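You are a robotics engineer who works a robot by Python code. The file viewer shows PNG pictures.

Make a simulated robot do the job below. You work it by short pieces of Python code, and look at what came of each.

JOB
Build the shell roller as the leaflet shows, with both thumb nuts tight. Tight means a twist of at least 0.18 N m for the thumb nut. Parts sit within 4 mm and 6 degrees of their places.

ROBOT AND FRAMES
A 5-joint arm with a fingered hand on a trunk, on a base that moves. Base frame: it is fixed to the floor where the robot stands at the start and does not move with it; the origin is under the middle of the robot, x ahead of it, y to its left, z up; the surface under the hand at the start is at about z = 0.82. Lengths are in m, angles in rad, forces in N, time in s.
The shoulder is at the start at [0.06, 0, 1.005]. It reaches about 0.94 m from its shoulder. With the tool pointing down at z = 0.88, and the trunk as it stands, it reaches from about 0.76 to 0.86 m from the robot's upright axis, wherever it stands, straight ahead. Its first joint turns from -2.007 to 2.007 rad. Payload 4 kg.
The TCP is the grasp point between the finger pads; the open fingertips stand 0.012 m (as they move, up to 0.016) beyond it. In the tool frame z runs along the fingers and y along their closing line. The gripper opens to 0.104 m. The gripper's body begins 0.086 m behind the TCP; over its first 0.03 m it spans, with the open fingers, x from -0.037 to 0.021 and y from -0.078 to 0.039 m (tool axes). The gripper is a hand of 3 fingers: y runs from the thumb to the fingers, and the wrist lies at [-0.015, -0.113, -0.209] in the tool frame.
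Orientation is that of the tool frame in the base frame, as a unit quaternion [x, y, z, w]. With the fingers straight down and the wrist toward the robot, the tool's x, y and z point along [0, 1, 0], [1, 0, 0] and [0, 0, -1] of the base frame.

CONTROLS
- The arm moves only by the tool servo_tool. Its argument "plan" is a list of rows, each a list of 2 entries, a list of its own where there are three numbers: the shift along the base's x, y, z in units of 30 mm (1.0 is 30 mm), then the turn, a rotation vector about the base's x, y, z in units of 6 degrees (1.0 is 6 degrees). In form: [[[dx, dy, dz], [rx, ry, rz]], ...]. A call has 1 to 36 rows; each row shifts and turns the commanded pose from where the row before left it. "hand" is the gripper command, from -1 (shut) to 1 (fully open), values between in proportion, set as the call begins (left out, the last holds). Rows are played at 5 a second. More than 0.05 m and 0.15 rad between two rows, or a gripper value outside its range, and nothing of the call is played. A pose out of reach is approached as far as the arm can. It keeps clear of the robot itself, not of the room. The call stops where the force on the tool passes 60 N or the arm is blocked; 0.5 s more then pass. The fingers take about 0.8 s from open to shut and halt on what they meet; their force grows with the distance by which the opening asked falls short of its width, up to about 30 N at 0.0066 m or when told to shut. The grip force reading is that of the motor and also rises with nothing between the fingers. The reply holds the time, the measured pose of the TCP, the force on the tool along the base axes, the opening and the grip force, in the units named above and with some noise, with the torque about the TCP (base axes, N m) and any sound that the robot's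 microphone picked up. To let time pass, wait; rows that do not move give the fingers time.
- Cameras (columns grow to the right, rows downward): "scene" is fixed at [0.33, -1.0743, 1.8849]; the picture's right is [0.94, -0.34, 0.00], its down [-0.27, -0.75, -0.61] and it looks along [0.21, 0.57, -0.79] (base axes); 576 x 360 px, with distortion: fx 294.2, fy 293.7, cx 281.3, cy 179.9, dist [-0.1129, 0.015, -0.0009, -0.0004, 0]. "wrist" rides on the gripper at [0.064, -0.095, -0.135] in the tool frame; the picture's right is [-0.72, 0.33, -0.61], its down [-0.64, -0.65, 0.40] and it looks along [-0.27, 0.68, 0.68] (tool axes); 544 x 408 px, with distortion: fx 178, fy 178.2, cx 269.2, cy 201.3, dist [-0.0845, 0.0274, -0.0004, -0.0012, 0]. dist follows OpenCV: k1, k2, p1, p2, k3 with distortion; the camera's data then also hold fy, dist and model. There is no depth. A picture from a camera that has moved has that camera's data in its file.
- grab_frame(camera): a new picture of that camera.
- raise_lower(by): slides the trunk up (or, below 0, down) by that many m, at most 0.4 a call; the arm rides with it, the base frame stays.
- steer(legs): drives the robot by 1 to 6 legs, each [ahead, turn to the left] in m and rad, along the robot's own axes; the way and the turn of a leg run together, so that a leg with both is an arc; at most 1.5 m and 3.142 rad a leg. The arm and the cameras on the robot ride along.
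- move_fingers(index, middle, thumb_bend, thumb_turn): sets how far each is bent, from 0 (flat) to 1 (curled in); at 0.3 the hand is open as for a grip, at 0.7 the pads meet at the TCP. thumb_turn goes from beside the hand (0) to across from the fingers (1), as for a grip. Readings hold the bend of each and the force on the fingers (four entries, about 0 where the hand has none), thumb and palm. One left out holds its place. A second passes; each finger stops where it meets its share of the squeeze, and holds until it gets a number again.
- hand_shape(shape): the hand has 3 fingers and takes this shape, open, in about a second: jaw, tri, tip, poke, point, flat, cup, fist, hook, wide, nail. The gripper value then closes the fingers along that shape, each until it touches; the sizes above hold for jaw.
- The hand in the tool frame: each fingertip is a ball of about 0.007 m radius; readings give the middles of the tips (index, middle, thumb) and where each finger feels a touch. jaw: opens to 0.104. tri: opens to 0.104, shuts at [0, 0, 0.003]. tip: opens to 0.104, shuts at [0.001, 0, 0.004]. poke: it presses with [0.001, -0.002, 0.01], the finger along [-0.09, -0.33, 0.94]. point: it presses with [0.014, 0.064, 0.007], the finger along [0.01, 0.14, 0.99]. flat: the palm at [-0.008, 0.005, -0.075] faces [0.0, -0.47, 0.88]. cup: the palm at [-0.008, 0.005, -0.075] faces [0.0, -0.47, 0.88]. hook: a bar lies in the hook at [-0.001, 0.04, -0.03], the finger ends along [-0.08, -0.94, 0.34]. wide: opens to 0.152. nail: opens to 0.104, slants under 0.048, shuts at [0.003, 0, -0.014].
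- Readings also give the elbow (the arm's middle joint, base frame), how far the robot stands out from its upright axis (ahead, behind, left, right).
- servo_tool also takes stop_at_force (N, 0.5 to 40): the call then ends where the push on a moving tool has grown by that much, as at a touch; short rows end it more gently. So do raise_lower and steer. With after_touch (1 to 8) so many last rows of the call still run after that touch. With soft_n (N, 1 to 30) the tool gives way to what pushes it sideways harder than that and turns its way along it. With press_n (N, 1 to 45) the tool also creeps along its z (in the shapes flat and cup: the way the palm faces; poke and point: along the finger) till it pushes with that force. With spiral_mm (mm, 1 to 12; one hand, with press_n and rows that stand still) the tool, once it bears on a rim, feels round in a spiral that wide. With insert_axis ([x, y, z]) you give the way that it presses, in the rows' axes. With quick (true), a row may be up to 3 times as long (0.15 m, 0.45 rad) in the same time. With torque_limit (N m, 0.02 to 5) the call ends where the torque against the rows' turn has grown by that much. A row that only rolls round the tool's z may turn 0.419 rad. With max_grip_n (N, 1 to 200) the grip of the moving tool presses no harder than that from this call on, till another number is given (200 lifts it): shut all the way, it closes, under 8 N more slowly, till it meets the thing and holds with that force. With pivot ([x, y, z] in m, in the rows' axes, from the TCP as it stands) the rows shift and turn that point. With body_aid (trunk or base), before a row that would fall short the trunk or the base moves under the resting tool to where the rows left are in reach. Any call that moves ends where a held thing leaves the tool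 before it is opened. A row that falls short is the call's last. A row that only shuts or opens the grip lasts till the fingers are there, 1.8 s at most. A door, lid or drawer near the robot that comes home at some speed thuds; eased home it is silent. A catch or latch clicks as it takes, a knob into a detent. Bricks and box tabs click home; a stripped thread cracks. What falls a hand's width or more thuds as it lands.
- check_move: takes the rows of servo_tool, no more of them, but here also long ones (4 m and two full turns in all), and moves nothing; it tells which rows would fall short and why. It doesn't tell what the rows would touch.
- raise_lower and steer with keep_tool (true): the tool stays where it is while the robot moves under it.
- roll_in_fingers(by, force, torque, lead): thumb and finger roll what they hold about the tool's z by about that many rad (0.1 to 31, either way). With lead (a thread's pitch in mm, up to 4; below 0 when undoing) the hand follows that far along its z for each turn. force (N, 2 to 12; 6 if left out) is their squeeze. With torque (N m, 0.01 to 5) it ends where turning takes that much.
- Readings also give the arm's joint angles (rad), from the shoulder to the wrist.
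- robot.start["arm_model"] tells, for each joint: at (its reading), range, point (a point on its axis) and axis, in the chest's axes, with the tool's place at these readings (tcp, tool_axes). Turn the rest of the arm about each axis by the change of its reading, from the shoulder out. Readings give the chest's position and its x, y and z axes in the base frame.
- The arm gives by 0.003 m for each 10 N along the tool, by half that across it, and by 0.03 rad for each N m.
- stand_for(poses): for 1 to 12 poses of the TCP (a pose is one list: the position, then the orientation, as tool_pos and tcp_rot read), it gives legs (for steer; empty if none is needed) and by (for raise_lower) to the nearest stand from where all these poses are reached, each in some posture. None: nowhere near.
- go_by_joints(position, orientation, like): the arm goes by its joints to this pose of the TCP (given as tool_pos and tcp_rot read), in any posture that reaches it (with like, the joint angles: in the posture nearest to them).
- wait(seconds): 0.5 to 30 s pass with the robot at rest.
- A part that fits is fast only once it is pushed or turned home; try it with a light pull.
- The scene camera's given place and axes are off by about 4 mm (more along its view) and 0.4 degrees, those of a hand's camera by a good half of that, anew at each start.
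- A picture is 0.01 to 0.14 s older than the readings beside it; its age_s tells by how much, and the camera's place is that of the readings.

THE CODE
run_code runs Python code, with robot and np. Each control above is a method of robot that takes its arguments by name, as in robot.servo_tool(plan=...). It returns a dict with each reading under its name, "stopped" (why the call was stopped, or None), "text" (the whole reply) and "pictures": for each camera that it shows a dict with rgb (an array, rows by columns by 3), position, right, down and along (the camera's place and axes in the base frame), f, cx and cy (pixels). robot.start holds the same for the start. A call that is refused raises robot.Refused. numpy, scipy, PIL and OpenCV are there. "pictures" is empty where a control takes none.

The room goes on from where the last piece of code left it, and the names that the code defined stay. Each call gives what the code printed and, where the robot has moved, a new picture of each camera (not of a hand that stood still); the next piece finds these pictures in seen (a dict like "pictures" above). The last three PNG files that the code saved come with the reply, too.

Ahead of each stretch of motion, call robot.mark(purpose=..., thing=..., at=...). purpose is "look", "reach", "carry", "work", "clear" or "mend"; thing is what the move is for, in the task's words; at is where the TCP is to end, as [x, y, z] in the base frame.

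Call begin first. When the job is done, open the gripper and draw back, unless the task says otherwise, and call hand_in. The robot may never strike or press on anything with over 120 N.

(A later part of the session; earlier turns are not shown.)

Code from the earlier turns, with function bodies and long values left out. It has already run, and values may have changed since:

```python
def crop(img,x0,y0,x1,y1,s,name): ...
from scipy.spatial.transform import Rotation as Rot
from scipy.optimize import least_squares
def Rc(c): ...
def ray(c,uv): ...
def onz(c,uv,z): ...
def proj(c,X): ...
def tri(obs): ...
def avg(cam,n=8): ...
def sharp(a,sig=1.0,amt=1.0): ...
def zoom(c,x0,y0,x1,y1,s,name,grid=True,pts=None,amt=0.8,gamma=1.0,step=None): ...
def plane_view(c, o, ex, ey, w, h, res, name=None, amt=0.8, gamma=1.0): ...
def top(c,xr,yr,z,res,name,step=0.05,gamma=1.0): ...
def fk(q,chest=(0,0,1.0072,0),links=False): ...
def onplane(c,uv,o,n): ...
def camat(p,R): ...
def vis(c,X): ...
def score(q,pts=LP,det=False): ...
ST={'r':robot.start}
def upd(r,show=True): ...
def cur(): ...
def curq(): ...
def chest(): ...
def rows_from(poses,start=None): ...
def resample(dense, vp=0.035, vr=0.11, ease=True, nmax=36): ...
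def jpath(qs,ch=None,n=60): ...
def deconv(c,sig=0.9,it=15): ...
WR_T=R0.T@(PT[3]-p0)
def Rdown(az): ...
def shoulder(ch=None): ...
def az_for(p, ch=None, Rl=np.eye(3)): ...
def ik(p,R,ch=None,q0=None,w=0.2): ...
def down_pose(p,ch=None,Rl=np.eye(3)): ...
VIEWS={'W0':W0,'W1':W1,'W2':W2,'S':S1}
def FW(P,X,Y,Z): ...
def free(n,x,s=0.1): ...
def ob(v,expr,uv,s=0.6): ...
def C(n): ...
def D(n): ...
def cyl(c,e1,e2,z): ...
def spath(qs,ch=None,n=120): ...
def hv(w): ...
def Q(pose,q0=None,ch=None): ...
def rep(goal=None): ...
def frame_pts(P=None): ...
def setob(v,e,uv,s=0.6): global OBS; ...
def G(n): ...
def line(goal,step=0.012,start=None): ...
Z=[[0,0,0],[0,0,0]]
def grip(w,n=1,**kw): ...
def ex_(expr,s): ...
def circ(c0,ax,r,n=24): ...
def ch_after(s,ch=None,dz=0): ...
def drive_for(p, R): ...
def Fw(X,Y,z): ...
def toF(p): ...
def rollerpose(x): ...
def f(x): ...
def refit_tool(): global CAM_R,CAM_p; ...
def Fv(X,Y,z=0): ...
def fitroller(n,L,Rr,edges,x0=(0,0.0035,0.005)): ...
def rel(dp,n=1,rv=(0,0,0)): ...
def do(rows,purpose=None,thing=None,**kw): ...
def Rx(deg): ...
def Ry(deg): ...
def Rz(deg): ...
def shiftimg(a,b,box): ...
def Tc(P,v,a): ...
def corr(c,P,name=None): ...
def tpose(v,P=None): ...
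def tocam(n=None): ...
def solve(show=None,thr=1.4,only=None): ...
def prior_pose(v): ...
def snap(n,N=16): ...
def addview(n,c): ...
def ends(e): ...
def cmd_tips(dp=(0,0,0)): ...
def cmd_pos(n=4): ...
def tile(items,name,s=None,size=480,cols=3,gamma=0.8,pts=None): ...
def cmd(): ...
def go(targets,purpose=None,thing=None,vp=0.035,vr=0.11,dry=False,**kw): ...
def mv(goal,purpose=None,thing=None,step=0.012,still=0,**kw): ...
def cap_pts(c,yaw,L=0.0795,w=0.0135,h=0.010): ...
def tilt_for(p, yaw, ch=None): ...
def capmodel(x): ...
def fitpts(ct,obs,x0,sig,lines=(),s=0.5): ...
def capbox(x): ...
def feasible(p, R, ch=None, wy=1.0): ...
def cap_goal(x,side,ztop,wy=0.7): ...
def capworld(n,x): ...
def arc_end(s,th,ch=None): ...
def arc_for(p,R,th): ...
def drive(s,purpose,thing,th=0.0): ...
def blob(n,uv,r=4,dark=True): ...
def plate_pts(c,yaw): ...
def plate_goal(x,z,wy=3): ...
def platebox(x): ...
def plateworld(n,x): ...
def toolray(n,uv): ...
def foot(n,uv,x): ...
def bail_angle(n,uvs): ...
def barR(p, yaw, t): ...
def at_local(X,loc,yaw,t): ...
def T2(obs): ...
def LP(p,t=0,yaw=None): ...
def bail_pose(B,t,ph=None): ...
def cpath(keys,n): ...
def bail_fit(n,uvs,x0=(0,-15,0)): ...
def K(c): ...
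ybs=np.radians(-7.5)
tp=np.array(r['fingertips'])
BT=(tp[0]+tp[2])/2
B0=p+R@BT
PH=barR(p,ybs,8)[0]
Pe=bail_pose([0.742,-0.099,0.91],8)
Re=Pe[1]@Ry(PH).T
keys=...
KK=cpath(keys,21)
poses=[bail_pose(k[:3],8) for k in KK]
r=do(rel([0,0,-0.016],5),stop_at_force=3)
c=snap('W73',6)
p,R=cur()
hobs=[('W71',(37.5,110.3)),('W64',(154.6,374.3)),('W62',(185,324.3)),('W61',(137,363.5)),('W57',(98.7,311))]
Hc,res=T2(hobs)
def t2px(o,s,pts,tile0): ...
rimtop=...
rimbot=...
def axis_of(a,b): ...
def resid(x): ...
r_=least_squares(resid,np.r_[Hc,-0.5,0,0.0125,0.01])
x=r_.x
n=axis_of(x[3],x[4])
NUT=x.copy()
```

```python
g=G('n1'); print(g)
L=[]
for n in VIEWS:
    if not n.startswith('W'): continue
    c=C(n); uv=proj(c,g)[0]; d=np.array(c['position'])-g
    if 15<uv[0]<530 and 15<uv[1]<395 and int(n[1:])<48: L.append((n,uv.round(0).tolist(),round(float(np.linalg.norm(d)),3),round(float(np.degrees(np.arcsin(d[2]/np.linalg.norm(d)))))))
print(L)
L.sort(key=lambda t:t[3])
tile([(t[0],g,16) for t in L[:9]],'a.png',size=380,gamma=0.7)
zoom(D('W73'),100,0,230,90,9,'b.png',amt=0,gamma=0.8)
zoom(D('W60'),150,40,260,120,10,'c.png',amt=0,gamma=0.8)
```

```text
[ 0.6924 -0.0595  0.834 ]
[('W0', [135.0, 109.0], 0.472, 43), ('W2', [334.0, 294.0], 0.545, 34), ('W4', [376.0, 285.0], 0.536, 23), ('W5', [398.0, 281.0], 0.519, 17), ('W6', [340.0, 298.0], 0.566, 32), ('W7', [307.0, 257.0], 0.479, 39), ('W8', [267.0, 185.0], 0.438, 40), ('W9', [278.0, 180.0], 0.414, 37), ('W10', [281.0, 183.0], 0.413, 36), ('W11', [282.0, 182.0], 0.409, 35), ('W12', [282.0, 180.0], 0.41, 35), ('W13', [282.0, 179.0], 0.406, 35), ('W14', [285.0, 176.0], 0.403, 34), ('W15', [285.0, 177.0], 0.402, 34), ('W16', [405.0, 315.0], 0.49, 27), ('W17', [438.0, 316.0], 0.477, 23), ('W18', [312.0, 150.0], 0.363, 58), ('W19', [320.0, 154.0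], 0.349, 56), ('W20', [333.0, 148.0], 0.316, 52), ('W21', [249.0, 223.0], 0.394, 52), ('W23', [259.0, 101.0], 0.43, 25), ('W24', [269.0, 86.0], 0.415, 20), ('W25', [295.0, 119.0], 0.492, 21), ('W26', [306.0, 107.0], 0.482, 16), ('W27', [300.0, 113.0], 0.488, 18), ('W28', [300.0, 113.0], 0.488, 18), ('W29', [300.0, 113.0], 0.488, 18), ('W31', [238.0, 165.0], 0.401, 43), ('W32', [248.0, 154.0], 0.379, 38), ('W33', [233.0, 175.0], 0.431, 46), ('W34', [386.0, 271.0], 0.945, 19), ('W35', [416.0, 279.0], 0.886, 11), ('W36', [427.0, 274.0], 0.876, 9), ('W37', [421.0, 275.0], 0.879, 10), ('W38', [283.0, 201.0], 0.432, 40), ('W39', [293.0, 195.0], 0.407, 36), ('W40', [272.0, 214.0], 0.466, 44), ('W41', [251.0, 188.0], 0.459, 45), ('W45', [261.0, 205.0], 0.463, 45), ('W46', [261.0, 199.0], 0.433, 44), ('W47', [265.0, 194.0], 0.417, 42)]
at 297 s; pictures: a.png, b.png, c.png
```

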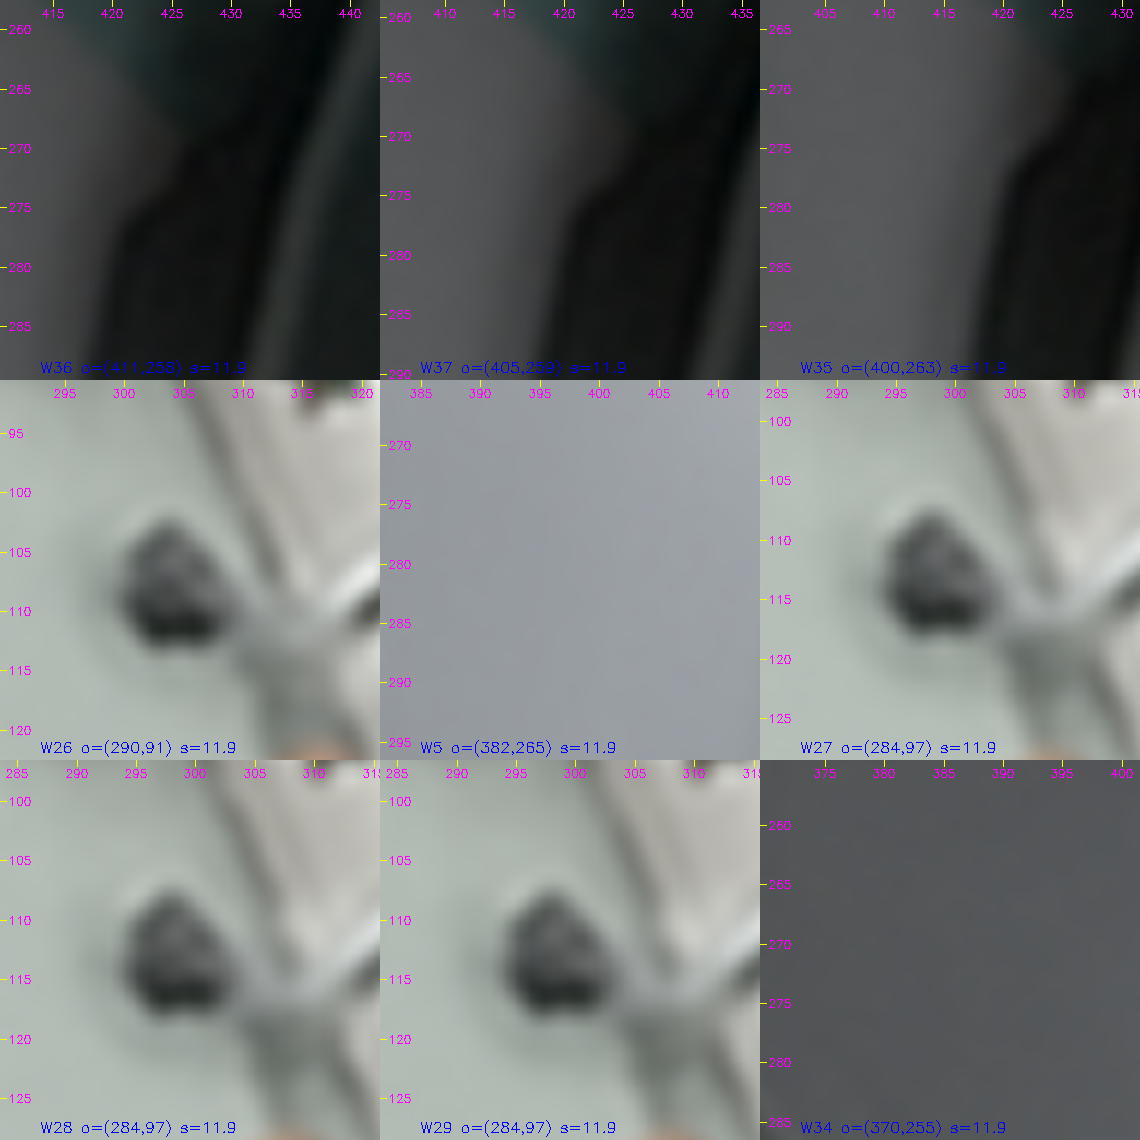

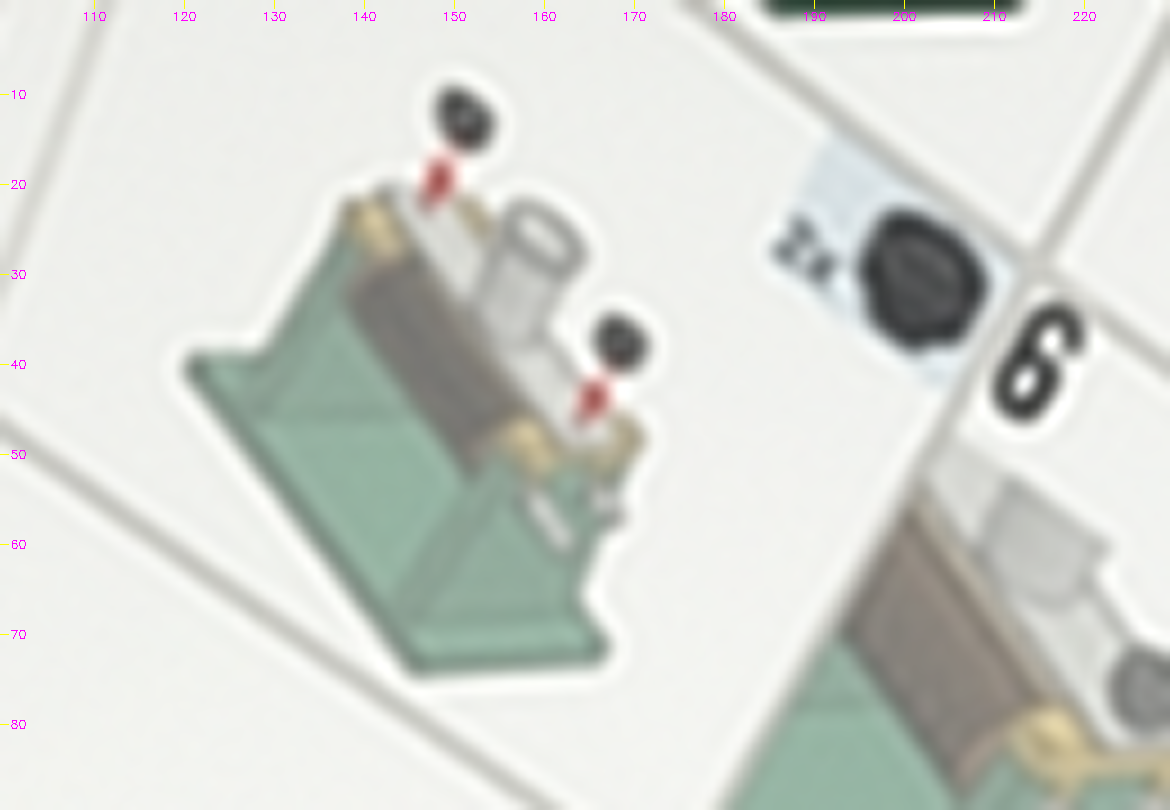

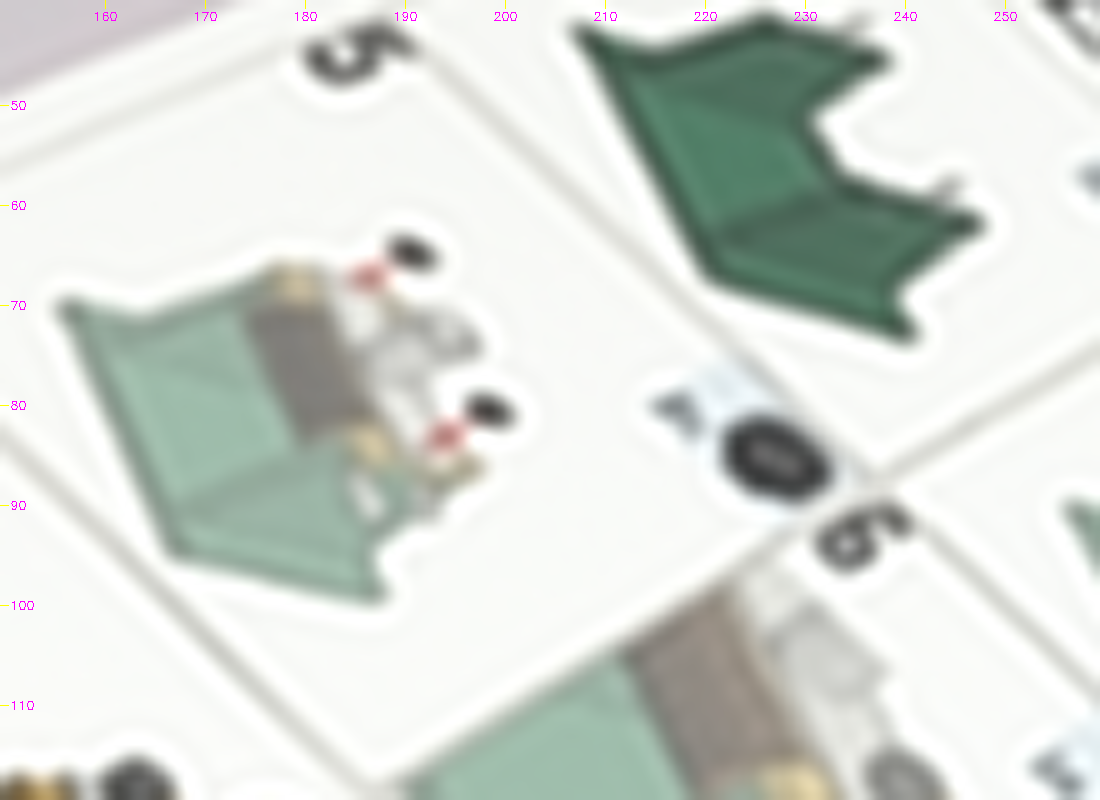

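```python
def seg(a,b,ra,rb,n=6):
    a=np.array(a,float); b=np.array(b,float); return [np.r_[a+(b-a)*t,ra+(rb-ra)*t] for t in np.linspace(0,1,n)]
def hand_spheres(w=0.038,shape='nail'):
    h=w/2+0.007; S={}
    S['roll']=seg((-0.015,-0.045,-0.118),WR_T,0.034,0.040,8)+[np.r_[WR_T,0.048]]
    S['palm']=[np.r_[x,y,z,0.016] for x in (-0.021,0.005) for y,z in ((-0.055,-0.11),(-0.03,-0.105),(0,-0.102),(0.024,-0.10),(0.03,-0.08))]
    S['cam']=seg((0.066,-0.101,-0.141),(0.070,-0.112,-0.152),0.015,0.017,2)+seg((0.066,-0.107,-0.147),(0.01,-0.085,-0.17),0.010,0.010,5)
    if shape=='nail':
        S['thumb']=seg((0.002,-h,-0.014),(0.002,-h-0.015,-0.018),0.007,0.009,3)+seg((0.002,-h-0.015,-0.018),(0,-0.036-0.5*h,-0.05),0.009,0.012,4)+seg((0,-0.036-0.5*h,-0.05),(-0.005,-0.04,-0.095),0.014,0.02,5)
        S['index']=seg((0.002,h,-0.014),(0.003,h+0.013,-0.02),0.007,0.008,3)+seg((0.003,h+0.013,-0.02),(0.003,0.04+0.5*h,-0.038),0.008,0.009,3)+seg((0.003,0.04+0.5*h,-0.038),(0.005,0.04,-0.08),0.009,0.01,5)
        S['middle']=seg((-0.009,-0.004,-0.047),(-0.011,0.002,-0.031),0.007,0.007,2)+seg((-0.011,0.002,-0.031),(-0.012,0.025,-0.035),0.008,0.008,3)+seg((-0.012,0.025,-0.035),(-0.012,0.035,-0.08),0.009,0.01,4)
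    else:
        S['thumb']=seg((0,-h,0.003),(0,-h-0.004,-0.015),0.007,0.009,3)+seg((0,-h-0.004,-0.015),(0,-0.028-0.5*h,-0.047),0.009,0.012,4)+seg((0,-0.028-0.5*h,-0.047),(-0.005,-0.04,-0.095),0.014,0.02,5)
        S['index']=seg((0.006 if shape=='jaw' else 0.002,h,0.003),(0.005,h+0.005,-0.012),0.007,0.008,3)+seg((0.005,h+0.005,-0.012),(0.005,0.026+0.65*h,-0.035),0.008,0.009,3)+seg((0.005,0.026+0.65*h,-0.035),(0.005,0.04,-0.08),0.009,0.01,5)
        if shape=='jaw': S['middle']=[s_+[-0.017,0,0,0] for s_ in S['index']]
        else: S['middle']=seg((-0.009,-0.004,-0.047),(-0.011,0.002,-0.031),0.007,0.007,2)+seg((-0.011,0.002,-0.031),(-0.012,0.025,-0.035),0.008,0.008,3)+seg((-0.012,0.025,-0.035),(-0.012,0.035,-0.08),0.009,0.01,4)
    return {k:np.array(v) for k,v in S.items()}
def d_box(X,lo,hi): 
    q=np.maximum(np.array(lo)-X,X-np.array(hi)); return np.linalg.norm(np.maximum(q,0),axis=1)+np.minimum(q.max(1),0)
def d_cyl(X,c,ax,r,a,b):
    ax=np.array(ax,float); Y=X-np.array(c,float); t=Y@ax; rr=np.linalg.norm(Y-t[:,None]*ax,axis=1); q=np.c_[rr-r,np.maximum(a-t,t-b)]
    return np.linalg.norm(np.maximum(q,0),axis=1)+np.minimum(q.max(1),0)
def toFs(X): return np.array([toF(x) for x in X])
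OBS={}
def obstacles(X):
    F=toFs(X); A=F.copy(); A[:,1]=np.abs(A[:,1]); A[:,0]=np.abs(A[:,0]); D_={}
    D_['tube']=np.minimum(d_cyl(F,(0,0,0),(0,0,1),0.0165,0.94,0.9915),d_cyl(F,(0,0,0),(0,0,1),0.0205,0.982,0.9915))
    D_['plate']=d_box(F,(-0.02,-0.073,0.94),(0.02,0.073,0.9455)); D_['stud']=d_cyl(A,(0,0.0608,0),(0,0,1),0.003,0.93,0.9613)
    D_['wall']=np.minimum(d_box(A,(0,0.053,0.83),(0.042,0.0685,0.9425)),d_box(A,(0,0.053,0.83),(0.055,0.0685,0.87)))
    D_['base']=d_box(F,(-0.063,-0.089,0.82),(0.063,0.089,0.83)); D_['roller']=d_cyl(A,(0.0215,0,0.917),(0,1,0),0.02,-0.05,0.052)
    D_['shaft']=np.minimum(d_cyl(F,(-0.0215,0,0.917),(0,1,0),0.004,-0.103,0),d_cyl(F,(0.0215,0,0.917),(0,1,0),0.004,-0.087,0))
    u=X[:,0]*0.987+X[:,1]*0.162; D_['table']=d_box(np.c_[u,X[:,1],X[:,2]],(0.357,-1.4,0.78),(1.0,0.75,0.822))
    D_['leaflet']=np.where((X[:,1]<0.09)&(X[:,1]>-0.26),(0.7648+0.17*(-0.0296-X[:,1])+0.53*(X[:,2]-0.8377)-X[:,0])/1.144,1)
    for k,(c_,ax,r_,a,b) in OBS.items(): D_[k]=d_cyl(X,c_,ax,r_,a,b)
    return D_
zax=(0,0,1)
OBS.update({'ybowl':((0.67,0.07,0),zax,0.06,0.82,0.887),'rbowl':((0.66,-0.49,0),zax,0.06,0.82,0.887),'crankh':((0.615,-0.192,0),zax,0.01,0.82,0.887),'crankhub':((0.674,-0.196,0),zax,0.011,0.82,0.841),
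 'wgear':((0.522,-0.258,0),zax,0.027,0.82,0.836),'bailbar':((0.7425,-0.099,0.896),(-0.184,0.983,0),0.009,-0.05,0.05),'bailL':((0.733,-0.048,0),zax,0.016,0.82,0.905),'bailR':((0.752,-0.15,0),zax,0.016,0.82,0.905),'spoon':((0.71,-0.31,0.83),(0.99,0.14,0),0.025,-0.075,0.09)})
def clear(P,w=0.038,shape='nail',skip=(),n=5,show=True):
    p,R=P; out=[]
    for k,S in hand_spheres(w,shape).items():
        for o,d in obstacles(p+S[:,:3]@R.T).items():
            if (k,o) in skip or o in skip: continue
            out.append((round(float((d-S[:,3]).min())*1000,1),k,o))
    out.sort()
    if show: print(out[:n])
    return out
SK=(('thumb','table'),('index','table'),('middle','table'))
def lean_pose(X,ph,t=0,loc=(0.002,-0.0008,-0.014),ch=None):
    Rl=Rx(-t)@Ry(ph); X=np.array(X,float); p=X.copy()
    for i in range(6):
        R=Rdown(az_for(p,ch,Rl))@Rl; p=X-R@np.array(loc)
    return p,R
print(toF([0.5,0,0.9]))
for ph in (0,10,15,20,25,30):
    print(ph,end=' '); clear(lean_pose([0.622,-0.0843,0.833],ph),skip=SK)
for X in ([0.665,-0.13],[0.66,-0.135],[0.67,-0.14],[0.66,-0.25],[0.65,-0.10],[0.66,-0.06]):
    print(X,end=' '); clear(lean_pose(X+[0.833],0),skip=SK)
clear(lean_pose(Fw(0,-0.0608,0.955),0),w=0.03)
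```

```text
[0.0193 0.0529 0.9   ]
0 [(-8.9, 'cam', 'tube'), (-0.5, 'cam', 'plate'), (8.7, 'cam', 'roller'), (9.4, 'roll', 'wall'), (17.8, 'cam', 'stud')]
10 [(-13.0, 'cam', 'tube'), (7.9, 'roll', 'wall'), (9.4, 'cam', 'plate'), (15.7, 'thumb', 'wall'), (17.4, 'cam', 'roller')]
15 [(-10.2, 'cam', 'tube'), (6.3, 'roll', 'wall'), (13.4, 'cam', 'plate'), (14.4, 'thumb', 'wall'), (17.1, 'roll', 'plate')]
20 [(-6.9, 'cam', 'tube'), (5.0, 'roll', 'wall'), (13.2, 'thumb', 'wall'), (13.6, 'roll', 'plate'), (16.1, 'cam', 'plate')]
25 [(-3.8, 'cam', 'tube'), (4.8, 'roll', 'wall'), (9.7, 'roll', 'shaft'), (10.6, 'roll', 'plate'), (12.0, 'thumb', 'wall')]
30 [(-0.5, 'cam', 'tube'), (3.5, 'roll', 'shaft'), (6.0, 'roll', 'wall'), (9.0, 'roll', 'plate'), (10.1, 'thumb', 'wall')]
[0.665, -0.13] [(6.1, 'cam', 'wall'), (15.2, 'thumb', 'crankh'), (16.7, 'cam', 'plate'), (18.8, 'palm', 'bailR'), (20.8, 'cam', 'roller')]
[0.66, -0.135] [(3.6, 'cam', 'wall'), (9.3, 'thumb', 'crankh'), (13.5, 'cam', 'plate'), (18.6, 'cam', 'stud'), (18.6, 'roll', 'crankh')]
[0.67, -0.14] [(8.3, 'thumb', 'crankh'), (9.2, 'cam', 'wall'), (12.7, 'palm', 'bailR'), (18.3, 'index', 'bailbar'), (18.9, 'palm', 'bailbar')]
[0.66, -0.25] [(24.4, 'middle', 'spoon'), (28.9, 'thumb', 'spoon'), (30.3, 'index', 'crankhub'), (37.4, 'index', 'spoon'), (42.4, 'palm', 'spoon')]
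[0.65, -0.1] [(8.0, 'cam', 'wall'), (10.1, 'cam', 'plate'), (12.2, 'cam', 'roller'), (12.6, 'cam', 'tube'), (18.3, 'cam', 'stud')]
[0.66, -0.06] [(5.6, 'index', 'bailL'), (6.8, 'palm', 'bailL'), (8.0, 'cam', 'tube'), (9.6, 'middle', 'bailL'), (12.5, 'palm', 'bailbar')]
[(2.5, 'index', 'plate'), (2.5, 'thumb', 'plate'), (5.6, 'thumb', 'wall'), (5.7, 'index', 'wall'), (6.9, 'middle', 'stud')]
at 297 s; pictures: none, as the robot has not moved
```

```python
for t in (-8,-11,-14):
  for ph in (-10,0,10,20,30):
    print(t,ph,end=' '); clear(lean_pose([0.622,-0.0843,0.8325],ph,t),skip=SK,n=3)
for X in ([0.655,-0.25],[0.64,-0.255],[0.60,-0.27],[0.585,-0.30]):
    print(X,end=' '); clear(lean_pose(X+[0.833],0),skip=SK,n=4)
```

```text
-8 -10 [(-1.2, 'cam', 'plate'), (-0.3, 'cam', 'tube'), (8.2, 'cam', 'roller')]
-8 0 [(-10.7, 'cam', 'tube'), (14.0, 'cam', 'plate'), (21.0, 'cam', 'roller')]
-8 10 [(1.8, 'cam', 'tube'), (20.5, 'thumb', 'wall'), (20.7, 'roll', 'wall')]
-8 20 [(11.7, 'cam', 'tube'), (12.0, 'roll', 'wall'), (17.5, 'thumb', 'wall')]
-8 30 [(6.5, 'roll', 'wall'), (12.3, 'roll', 'shaft'), (13.2, 'roll', 'plate')]
-11 -10 [(-3.1, 'cam', 'tube'), (3.0, 'cam', 'plate'), (11.7, 'cam', 'roller')]
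-11 0 [(-6.0, 'cam', 'tube'), (20.7, 'cam', 'plate'), (26.1, 'thumb', 'wall')]
-11 10 [(11.1, 'cam', 'tube'), (22.7, 'thumb', 'wall'), (23.7, 'thumb', 'base')]
-11 20 [(15.2, 'roll', 'wall'), (19.5, 'thumb', 'wall'), (21.5, 'cam', 'tube')]
-11 30 [(7.2, 'roll', 'wall'), (15.3, 'roll', 'plate'), (15.5, 'roll', 'shaft')]
-14 -10 [(-3.8, 'cam', 'tube'), (6.9, 'cam', 'plate'), (15.3, 'cam', 'roller')]
-14 0 [(0.2, 'cam', 'tube'), (27.6, 'cam', 'plate'), (27.6, 'thumb', 'base')]
-14 10 [(21.5, 'cam', 'tube'), (25.0, 'thumb', 'wall'), (25.1, 'thumb', 'base')]
-14 20 [(18.4, 'roll', 'wall'), (21.8, 'thumb', 'wall'), (25.5, 'thumb', 'base')]
-14 30 [(8.1, 'roll', 'wall'), (17.0, 'palm', 'crankh'), (17.4, 'roll', 'plate')]
[0.655, -0.25] [(25.1, 'middle', 'spoon'), (28.2, 'index', 'crankhub'), (30.6, 'thumb', 'spoon'), (38.2, 'index', 'spoon')]
[0.64, -0.255] [(22.4, 'middle', 'spoon'), (28.9, 'index', 'crankhub'), (31.4, 'thumb', 'spoon'), (35.3, 'index', 'spoon')]
[0.6, -0.27] [(8.6, 'thumb', 'wgear'), (15.9, 'middle', 'spoon'), (25.8, 'index', 'spoon'), (36.5, 'palm', 'spoon')]
[0.585, -0.3] [(2.3, 'index', 'spoon'), (12.1, 'middle', 'spoon'), (19.1, 'thumb', 'wgear'), (30.9, 'palm', 'spoon')]
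at 297 s; pictures: none, as the robot has not moved
```

```python
res=[]
for x in np.arange(0.645,0.69,0.005):
    row=[]
    for y in np.arange(-0.075,-0.15,-0.01):
        o=clear(lean_pose([x,y,0.833],0),skip=SK,show=False); row.append('%5.1f %s'%(o[0][0],o[0][2][:5].ljust(5)))
    print('%.3f'%x,' '.join(row))
```

```text
0.645  -2.1 tube    2.0 tube    6.8 plate   5.6 wall    2.7 wall    2.5 wall    2.5 wall    0.4 crank
0.650   1.8 tube    5.2 tube    9.9 tube    5.5 wall    2.7 wall    2.5 wall    2.5 wall   -0.6 crank
0.655   5.7 tube    7.8 bailL  11.2 wall    5.7 wall    2.8 wall    2.6 wall    2.5 wall   -0.6 crank
0.660   1.1 bailL   3.1 bailL   8.5 bailL   7.1 wall    4.3 wall    3.9 wall    3.6 wall    0.2 crank
0.665  -4.0 bailL  -1.4 bailL   5.0 bailL   9.4 wall    6.8 wall    6.3 wall    5.9 wall    1.9 crank
0.670  -9.1 bailL  -5.6 bailL   1.9 bailL  11.0 bailL  10.1 wall    9.6 wall    9.1 wall    4.2 crank
0.675 -14.1 bailL  -9.3 bailL  -0.5 bailL   6.9 bailb   8.9 bailb  10.8 bailR   8.1 bailR   6.9 crank
0.680 -19.1 bailL -11.9 bailL  -1.9 bailL   2.1 bailb   4.1 bailb   6.1 bailb   3.1 bailR   3.1 bailR
0.685 -23.4 bailL -13.0 bailL  -4.8 bailb  -2.8 bailb  -0.8 bailb   1.3 bailb  -1.8 bailR  -1.8 bailR
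at 297 s; pictures: none, as the robot has not moved
```

```python
robot.mark(purpose='mend',thing='carrying handle of the snack carrier',at=list(map(float,cur()[0]+[0,0,0.035])))
r=grip(0.038,2)
p,R=cmd()
sd=np.array([np.cos(np.radians(26.4)),np.sin(np.radians(26.4)),0]); Cn=NUT[:3].copy()
TH=np.array(r['fingertips'][2])
def thumb_at(s,z): X=Cn+sd*s; X[2]=z; return lean_pose(X,16,-10,TH)
Pb=thumb_at(-0.008,0.858); clear(Pb,skip=SK); clear(thumb_at(0.008,0.8475),skip=SK)
B0=p+R@BT
KK=cpath([[*p,8],[*(p+[0,0,0.04]),7],[0.70,-0.093,0.925,0],[0.645,-0.088,0.885,-8],[*Pb[0],-10]],15)
poses=[]
for k in KK:
    ph=PH+(16-PH)*(8-k[3])/18; Rl=Rx(-k[3])@Ry(ph); poses.append((k[:3],Rdown(az_for(k[:3],None,Rl))@Rl))
for P in poses: print(P[0].round(3),end=' '); clear(P,n=3)
```

```text
t 298.3 stop=None p=[ 0.7466 -0.0983  0.8828] F=[0.4, 0.1, -0.1] T=[0.0, 0.02, 0.01] w=0.0379 g=0.1
   > mean force: [-0.2, 0.22, -0.15]
[[0.0016, 0.0264, -0.0143], [-0.0079, -0.0037, -0.0485], [0.0011, -0.0272, -0.0149]] [0.0, 0.0, 0.1, 0.0, 0.1, 0.0]
[(32.2, 'cam', 'tube'), (32.5, 'thumb', 'wall'), (34.3, 'roll', 'wall'), (39.9, 'thumb', 'base'), (40.2, 'index', 'bailbar')]
[(26.5, 'index', 'bailbar'), (26.9, 'index', 'bailL'), (31.2, 'palm', 'bailbar'), (35.6, 'middle', 'bailbar'), (37.5, 'palm', 'bailL')]
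[ 0.747 -0.099  0.889] [(4.0, 'middle', 'bailbar'), (7.3, 'thumb', 'bailbar'), (13.7, 'middle', 'bailR')]
[ 0.748 -0.099  0.896] [(8.5, 'thumb', 'bailbar'), (11.7, 'middle', 'bailbar'), (18.4, 'index', 'bailbar')]
[ 0.749 -0.099  0.907] [(14.0, 'thumb', 'bailbar'), (22.4, 'middle', 'bailbar'), (25.6, 'index', 'bailbar')]
[ 0.748 -0.099  0.919] [(24.7, 'thumb', 'bailbar'), (32.1, 'index', 'leaflet'), (34.1, 'index', 'bailbar')]
[ 0.739 -0.098  0.929] [(37.3, 'thumb', 'bailbar'), (37.7, 'index', 'bailbar'), (42.1, 'index', 'leaflet')]
[ 0.721 -0.096  0.93 ] [(33.4, 'index', 'bailbar'), (43.6, 'index', 'bailL'), (47.8, 'middle', 'bailbar')]
[ 0.696 -0.093  0.924] [(29.4, 'index', 'bailbar'), (35.9, 'index', 'bailL'), (44.1, 'middle', 'bailbar')]
[ 0.675 -0.09   0.914] [(26.6, 'index', 'bailbar'), (30.6, 'index', 'bailL'), (43.9, 'middle', 'bailbar')]
[ 0.658 -0.089  0.902] [(26.7, 'index', 'bailbar'), (30.1, 'index', 'bailL'), (46.7, 'middle', 'bailbar')]
[ 0.646 -0.088  0.887] [(24.0, 'index', 'bailbar'), (29.5, 'index', 'bailL'), (51.0, 'middle', 'bailbar')]
[ 0.639 -0.088  0.872] [(25.9, 'index', 'bailbar'), (32.7, 'index', 'bailL'), (49.2, 'thumb', 'wall')]
[ 0.634 -0.089  0.859] [(31.0, 'index', 'bailbar'), (36.4, 'index', 'bailL'), (39.8, 'index', 'table')]
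[ 0.631 -0.089  0.85 ] [(30.3, 'index', 'table'), (35.4, 'index', 'bailbar'), (37.8, 'thumb', 'wall')]
[ 0.629 -0.09   0.844] [(23.9, 'index', 'table'), (32.8, 'thumb', 'table'), (34.5, 'thumb', 'wall')]
[ 0.628 -0.09   0.839] [(19.2, 'index', 'table'), (28.2, 'thumb', 'table'), (32.2, 'cam', 'tube')]
at 298 s; pictures: scene, wrist
```

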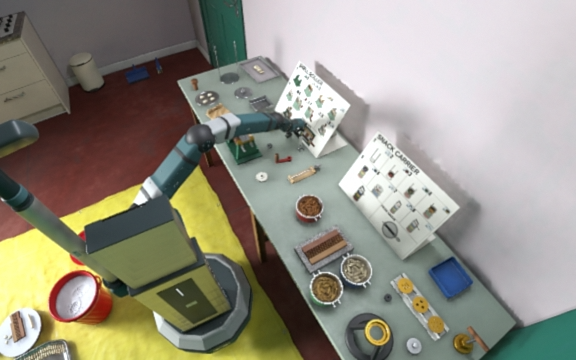

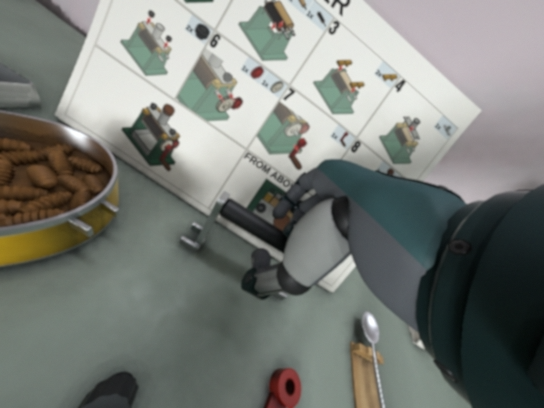

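```python
robot.mark(purpose='mend',thing='thumb nut 1',at=list(map(float,poses[-1][0])))
r=do(rows_from(poses,cmd())+[Z])
c=snap('W74',10)
p,R=tpose('W74'); tips=p+np.array(r['fingertips'])@R.T; print(tips)
nn=axis_of(NUT[3],NUT[4]); e1=np.cross(nn,[0,0,1]); e1/=np.linalg.norm(e1); e2=np.cross(nn,e1)
ring=np.array([Cn+0.0125*(np.cos(a)*e1+np.sin(a)*e2) for a in np.arange(12)*np.pi/6])
zoom(c,160,120,340,320,5,'b.png',amt=0.6,gamma=0.7,pts=proj(C('W74'),np.r_[ring,[Cn],tips[[0,2]]]))
s=avg('scene',16)
zoom(s,250,100,340,180,10,'c.png',amt=0.8,gamma=0.8)
```

```text
t 301.7 stop=None p=[ 0.6272 -0.0882  0.8404] F=[0.1, -0.2, 0.3] T=[-0.03, -0.01, 0.0] w=0.0379 g=0.0
   F-frame [ 0.1358 -0.0491  0.8404] tips [[0.0016, 0.0264, -0.0143], [-0.0079, -0.0037, -0.0485], [0.0011, -0.0272, -0.0149]] [0.1, 0.0, 0.1, 0.1, 0.0, 0.0]
[[ 0.6556 -0.0901  0.8495]
 [ 0.6319 -0.1094  0.8846]
 [ 0.603  -0.0922  0.8594]]
at 302 s; pictures: scene, wrist, b.png, c.png
```

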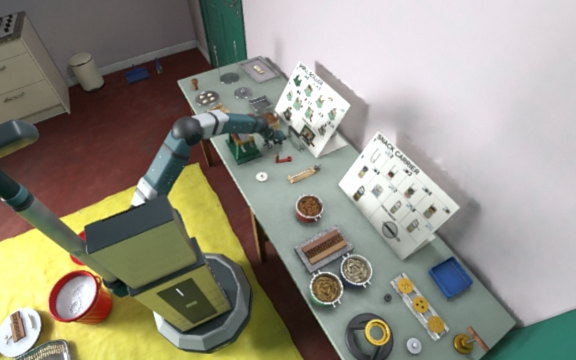

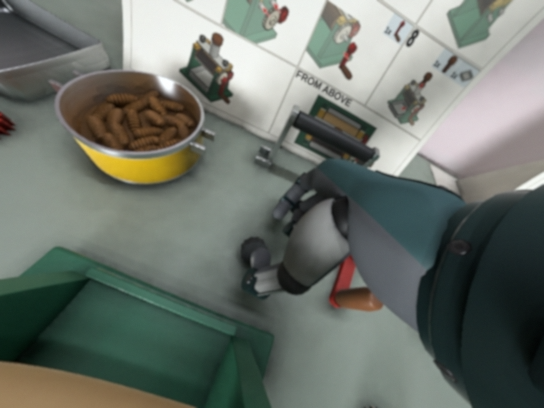

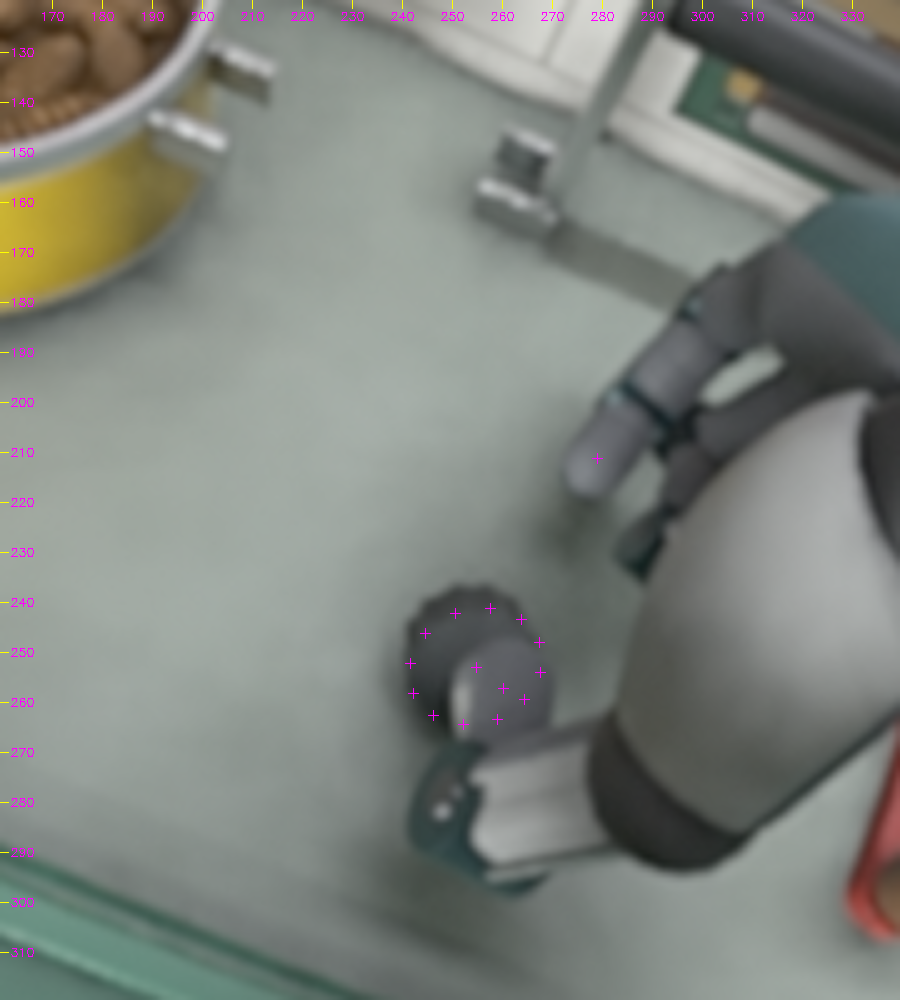

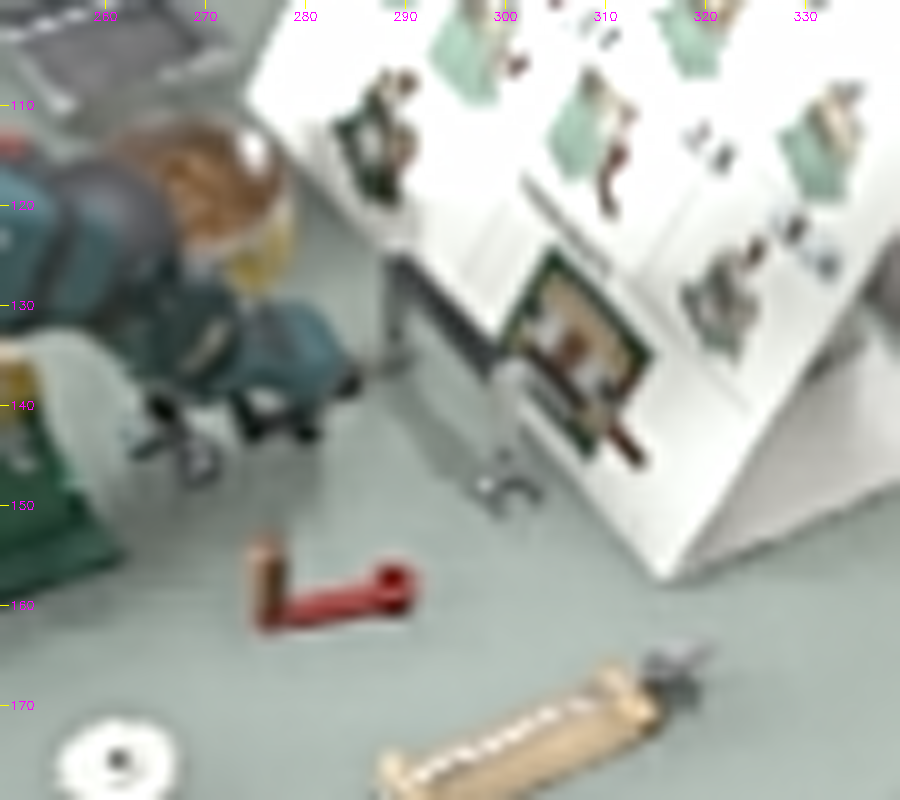

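```python
mv([thumb_at(-0.005,0.8478),thumb_at(0.007,0.8478)],'mend','thumb nut 1',step=0.003,still=2)
c=snap('W75',10)
p,R=tpose('W75'); tips=p+np.array(ST['r']['fingertips'])@R.T; print(tips)
Cf=Cn+sd*0.0128; Cf[2]=0.838
ring=np.array([Cf+0.0125*np.array([np.cos(a),np.sin(a),0]) for a in np.arange(12)*np.pi/6])
zoom(c,200,180,320,300,8,'b.png',amt=0.6,gamma=0.7,pts=proj(C('W75'),np.r_[ring,[Cf],tips[[0,2]]]))
s=avg('scene',16)
zoom(s,255,125,295,165,20,'c.png',amt=0.8,gamma=0.8)
```

```text
t 303.8 stop=None p=[ 0.6416 -0.0832  0.8292] F=[-0.6, 0.7, 0.0] T=[0.01, -0.01, -0.03] w=0.0379 g=0.0 err mm [ 0.7 -0.1  0.5] deg [-0.1  0.2  0.1]
   > mean force: [0.21, 0.01, -0.4]
[[ 0.6696 -0.0848  0.8382]
 [ 0.6458 -0.104   0.8733]
 [ 0.6169 -0.0869  0.8481]]
at 304 s; pictures: scene, wrist, b.png, c.png
```

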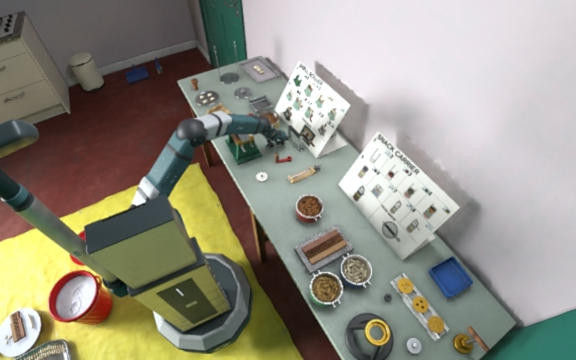

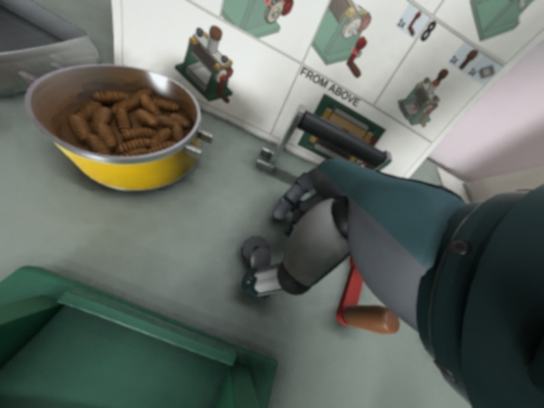

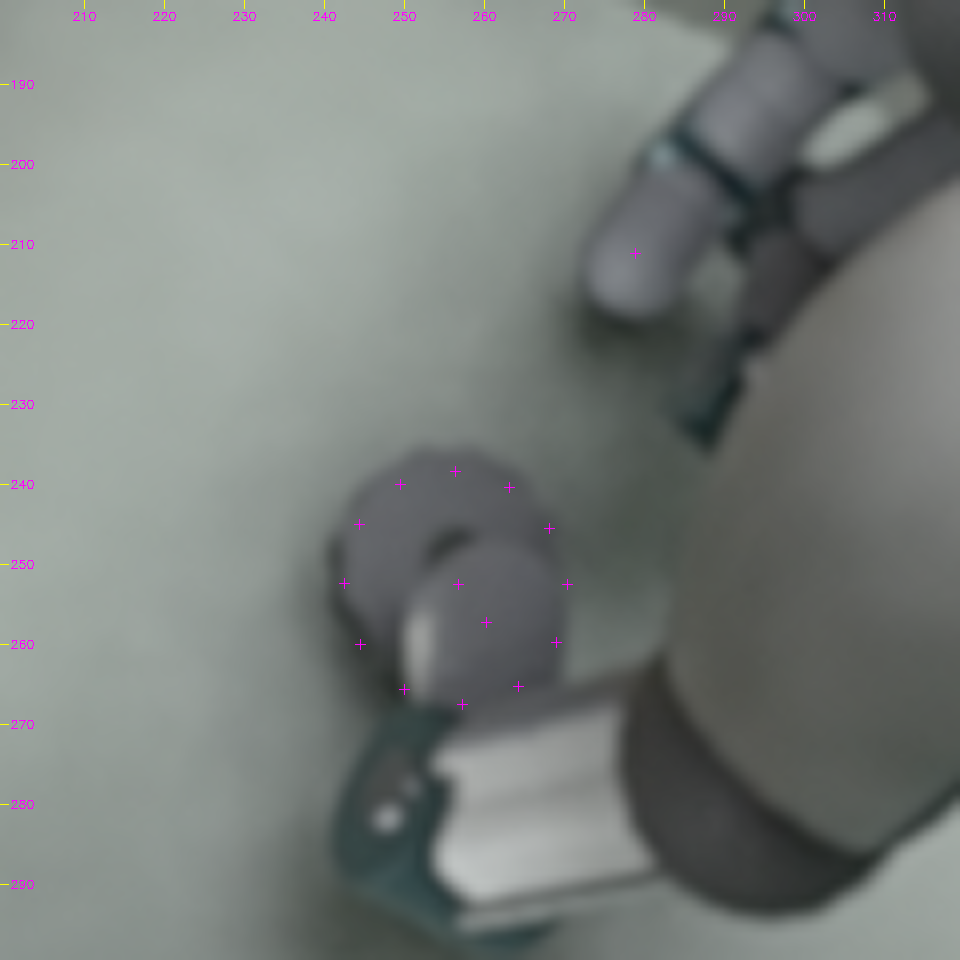

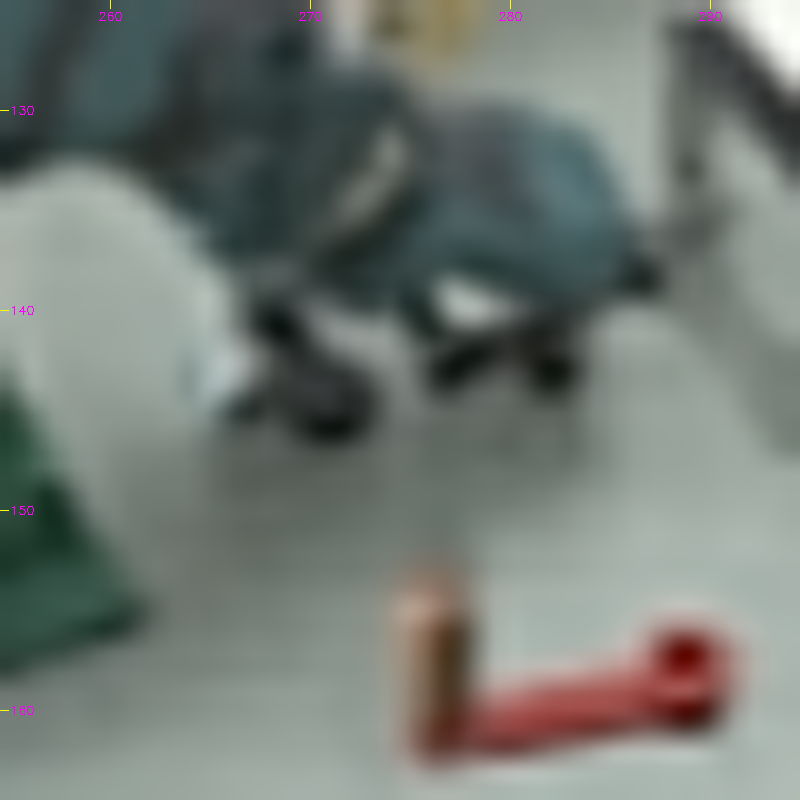

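```python
c=C('W75')
rim=[(243,243.5),(247,238),(252,235.3),(258,235.2),(263.5,238),(267.5,243),(242,250),(244,257)]
Xr=onz(c,rim,0.838)[:,:2]
r_=least_squares(lambda x:np.r_[np.linalg.norm(Xr-x[:2],axis=1)-x[2],(x[2]-0.0125)*2],[0.625,-0.083,0.0125]); print(r_.x,r_.fun.round(4),onz(c,(256.5,248.5),0.838))
N1=np.r_[r_.x[:2],0.838]
NL=np.array([0.002,-0.0008,-0.0146])
Pa=lean_pose([N1[0],N1[1],0.8435],19,-9,NL); Pg=lean_pose([N1[0],N1[1],0.8325],19,-9,NL); clear(Pg,skip=SK)
mv(Pa,step=0.006)
r=do(rel([0,0,-0.005],1)+rel([0,0,-0.009],3),stop_at_force=2.5)
c=snap('W76',8)
p,R=tpose('W76'); tips=p+np.array(ST['r']['fingertips'])@R.T; print(tips)
ring=np.array([N1+0.0125*np.array([np.cos(a),np.sin(a),0]) for a in np.arange(12)*np.pi/6])
zoom(c,200,180,320,300,8,'b.png',amt=0.6,gamma=0.7,pts=proj(C('W76'),np.r_[ring,[N1],tips[[0,2]]]))
```

```text
[ 0.6243 -0.0821  0.0125] [-0.0001 -0.0001  0.0001  0.0002 -0.     -0.0002 -0.0001  0.0001 -0.0001] [[ 0.6249 -0.0823  0.838 ]]
[(14.7, 'roll', 'wall'), (15.8, 'cam', 'tube'), (20.9, 'thumb', 'wall'), (24.7, 'thumb', 'base'), (28.3, 'roll', 'plate')]
t 305.1 stop=None p=[ 0.6245 -0.08    0.8293] F=[-0.7, -0.1, 0.2] T=[-0.02, 0.02, 0.01] w=0.0379 g=0.1 err mm [ 1.7 -0.8  0.2] deg [ 0.4 -0.3 -0.3]
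t 306.7 stop=stopped in row 4: the force on the tool changed by as much as was asked; the commanded pose now lies on the row's line, as far along as the tool got p=[ 0.6225 -0.0788  0.8169] F=[-0.4, 0.2, -0.1] T=[-0.03, 0.0, 0.01] w=0.0378 g=0.0
   > stopped in row 4: the force on the tool changed by as much as was asked; the commanded pose now lies on the row's line, as far along as the tool got
   F-frame [ 0.1321 -0.0392  0.8169] tips [[0.0016, 0.0264, -0.0143], [-0.0079, -0.0037, -0.0485], [0.0011, -0.0272, -0.0149]] [0.0, 0.1, 0.0, 0.0, 0.1, 0.1]
[[ 0.6505 -0.0828  0.8274]
 [ 0.6249 -0.1027  0.8608]
 [ 0.5976 -0.0828  0.8359]]
at 307 s; pictures: scene, wrist, b.png
```

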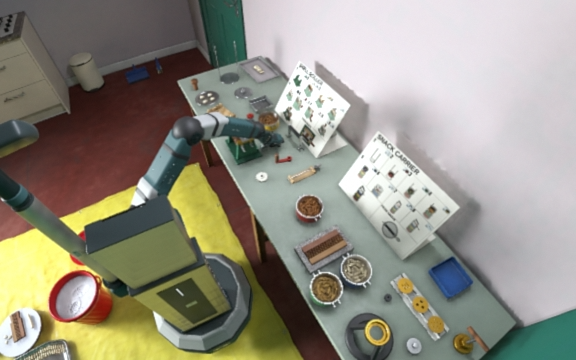

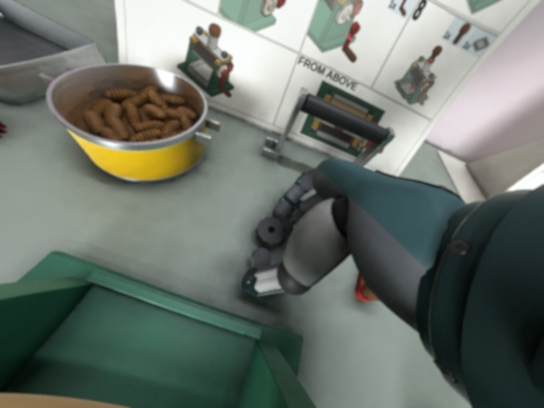

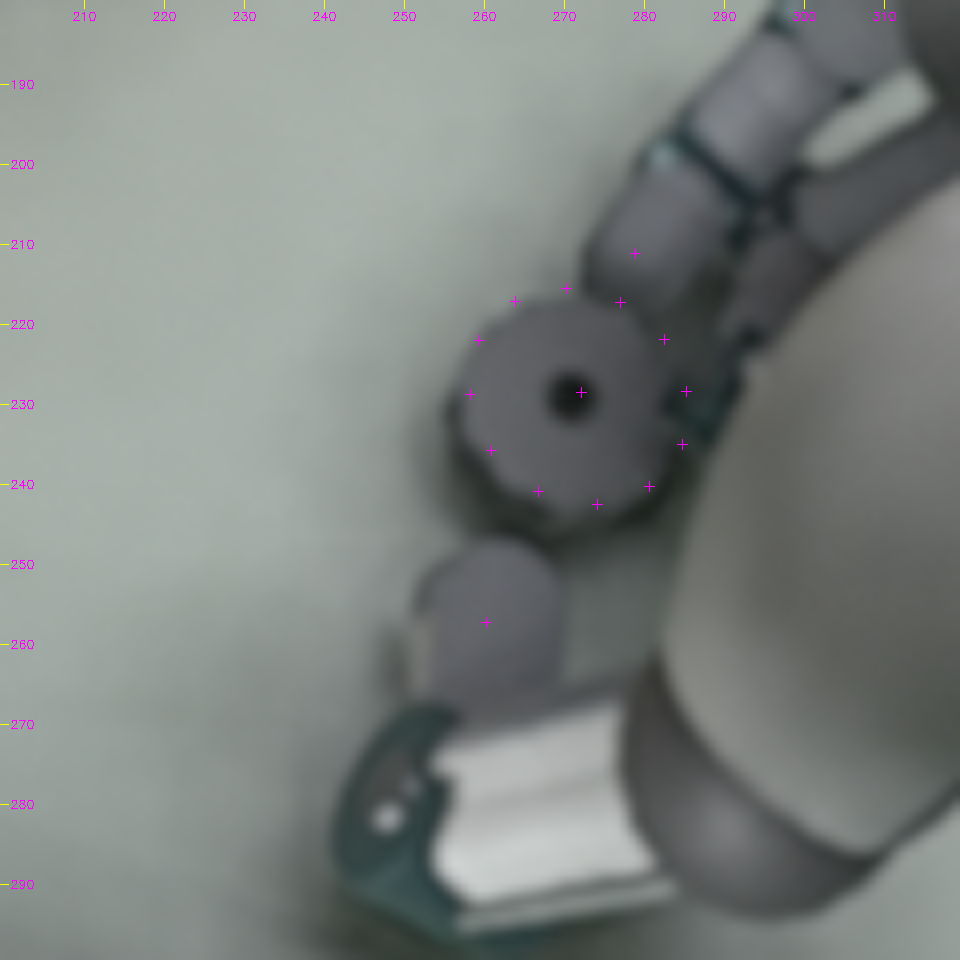

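```python
print(T2([('W75',(255.9,249.2)),('W76',(270.8,229.0))]))
r=grip(0.012,2,max_grip_n=5)
c=snap('W77',6)
r=do(rel([0.002,0,0.02],3),'mend','thumb nut 1')
c=snap('W78',6)
tile([('W77',N1,40),('W78',N1+[0.002,0,0.02],40)],'a.png',size=560,cols=2,gamma=0.7)
```

```text
(array([ 0.6252, -0.0821,  0.8344]), [[-0.5, -0.2], [0.5, 0.2]])
t 308.0 stop=None p=[ 0.6225 -0.0787  0.8169] F=[-0.2, -0.8, 0.2] T=[0.01, -0.02, -0.03] w=0.0202 g=5.1
   > mean force: [-0.24, -0.18, 0.05]
   > touch: [[0.0019, 0.0108, -0.0129], -, [0.0023, -0.0141, -0.0164]]
[[0.0029, 0.0157, -0.0139], [-0.0084, -0.0044, -0.0532], [0.003, -0.0195, -0.0149]] [4.9, 0.0, 0.0, 0.0, 4.9, 0.1]
t 309.1 stop=None p=[ 0.6242 -0.0806  0.8384] F=[-0.5, -0.3, -0.9] T=[0.01, -0.04, 0.01] w=0.0199 g=5.2
   > touch: [[0.0033, 0.0117, -0.0126], -, [0.0027, -0.0123, -0.0159]]
   F-frame [ 0.1336 -0.0412  0.8384] tips [[0.0026, 0.016, -0.0133], [-0.0084, -0.0029, -0.0571], [0.0032, -0.0188, -0.0154]] [5.0, 0.0, 0.1, 0.0, 4.9, 0.1]
at 309 s; pictures: scene, wrist, a.png
```

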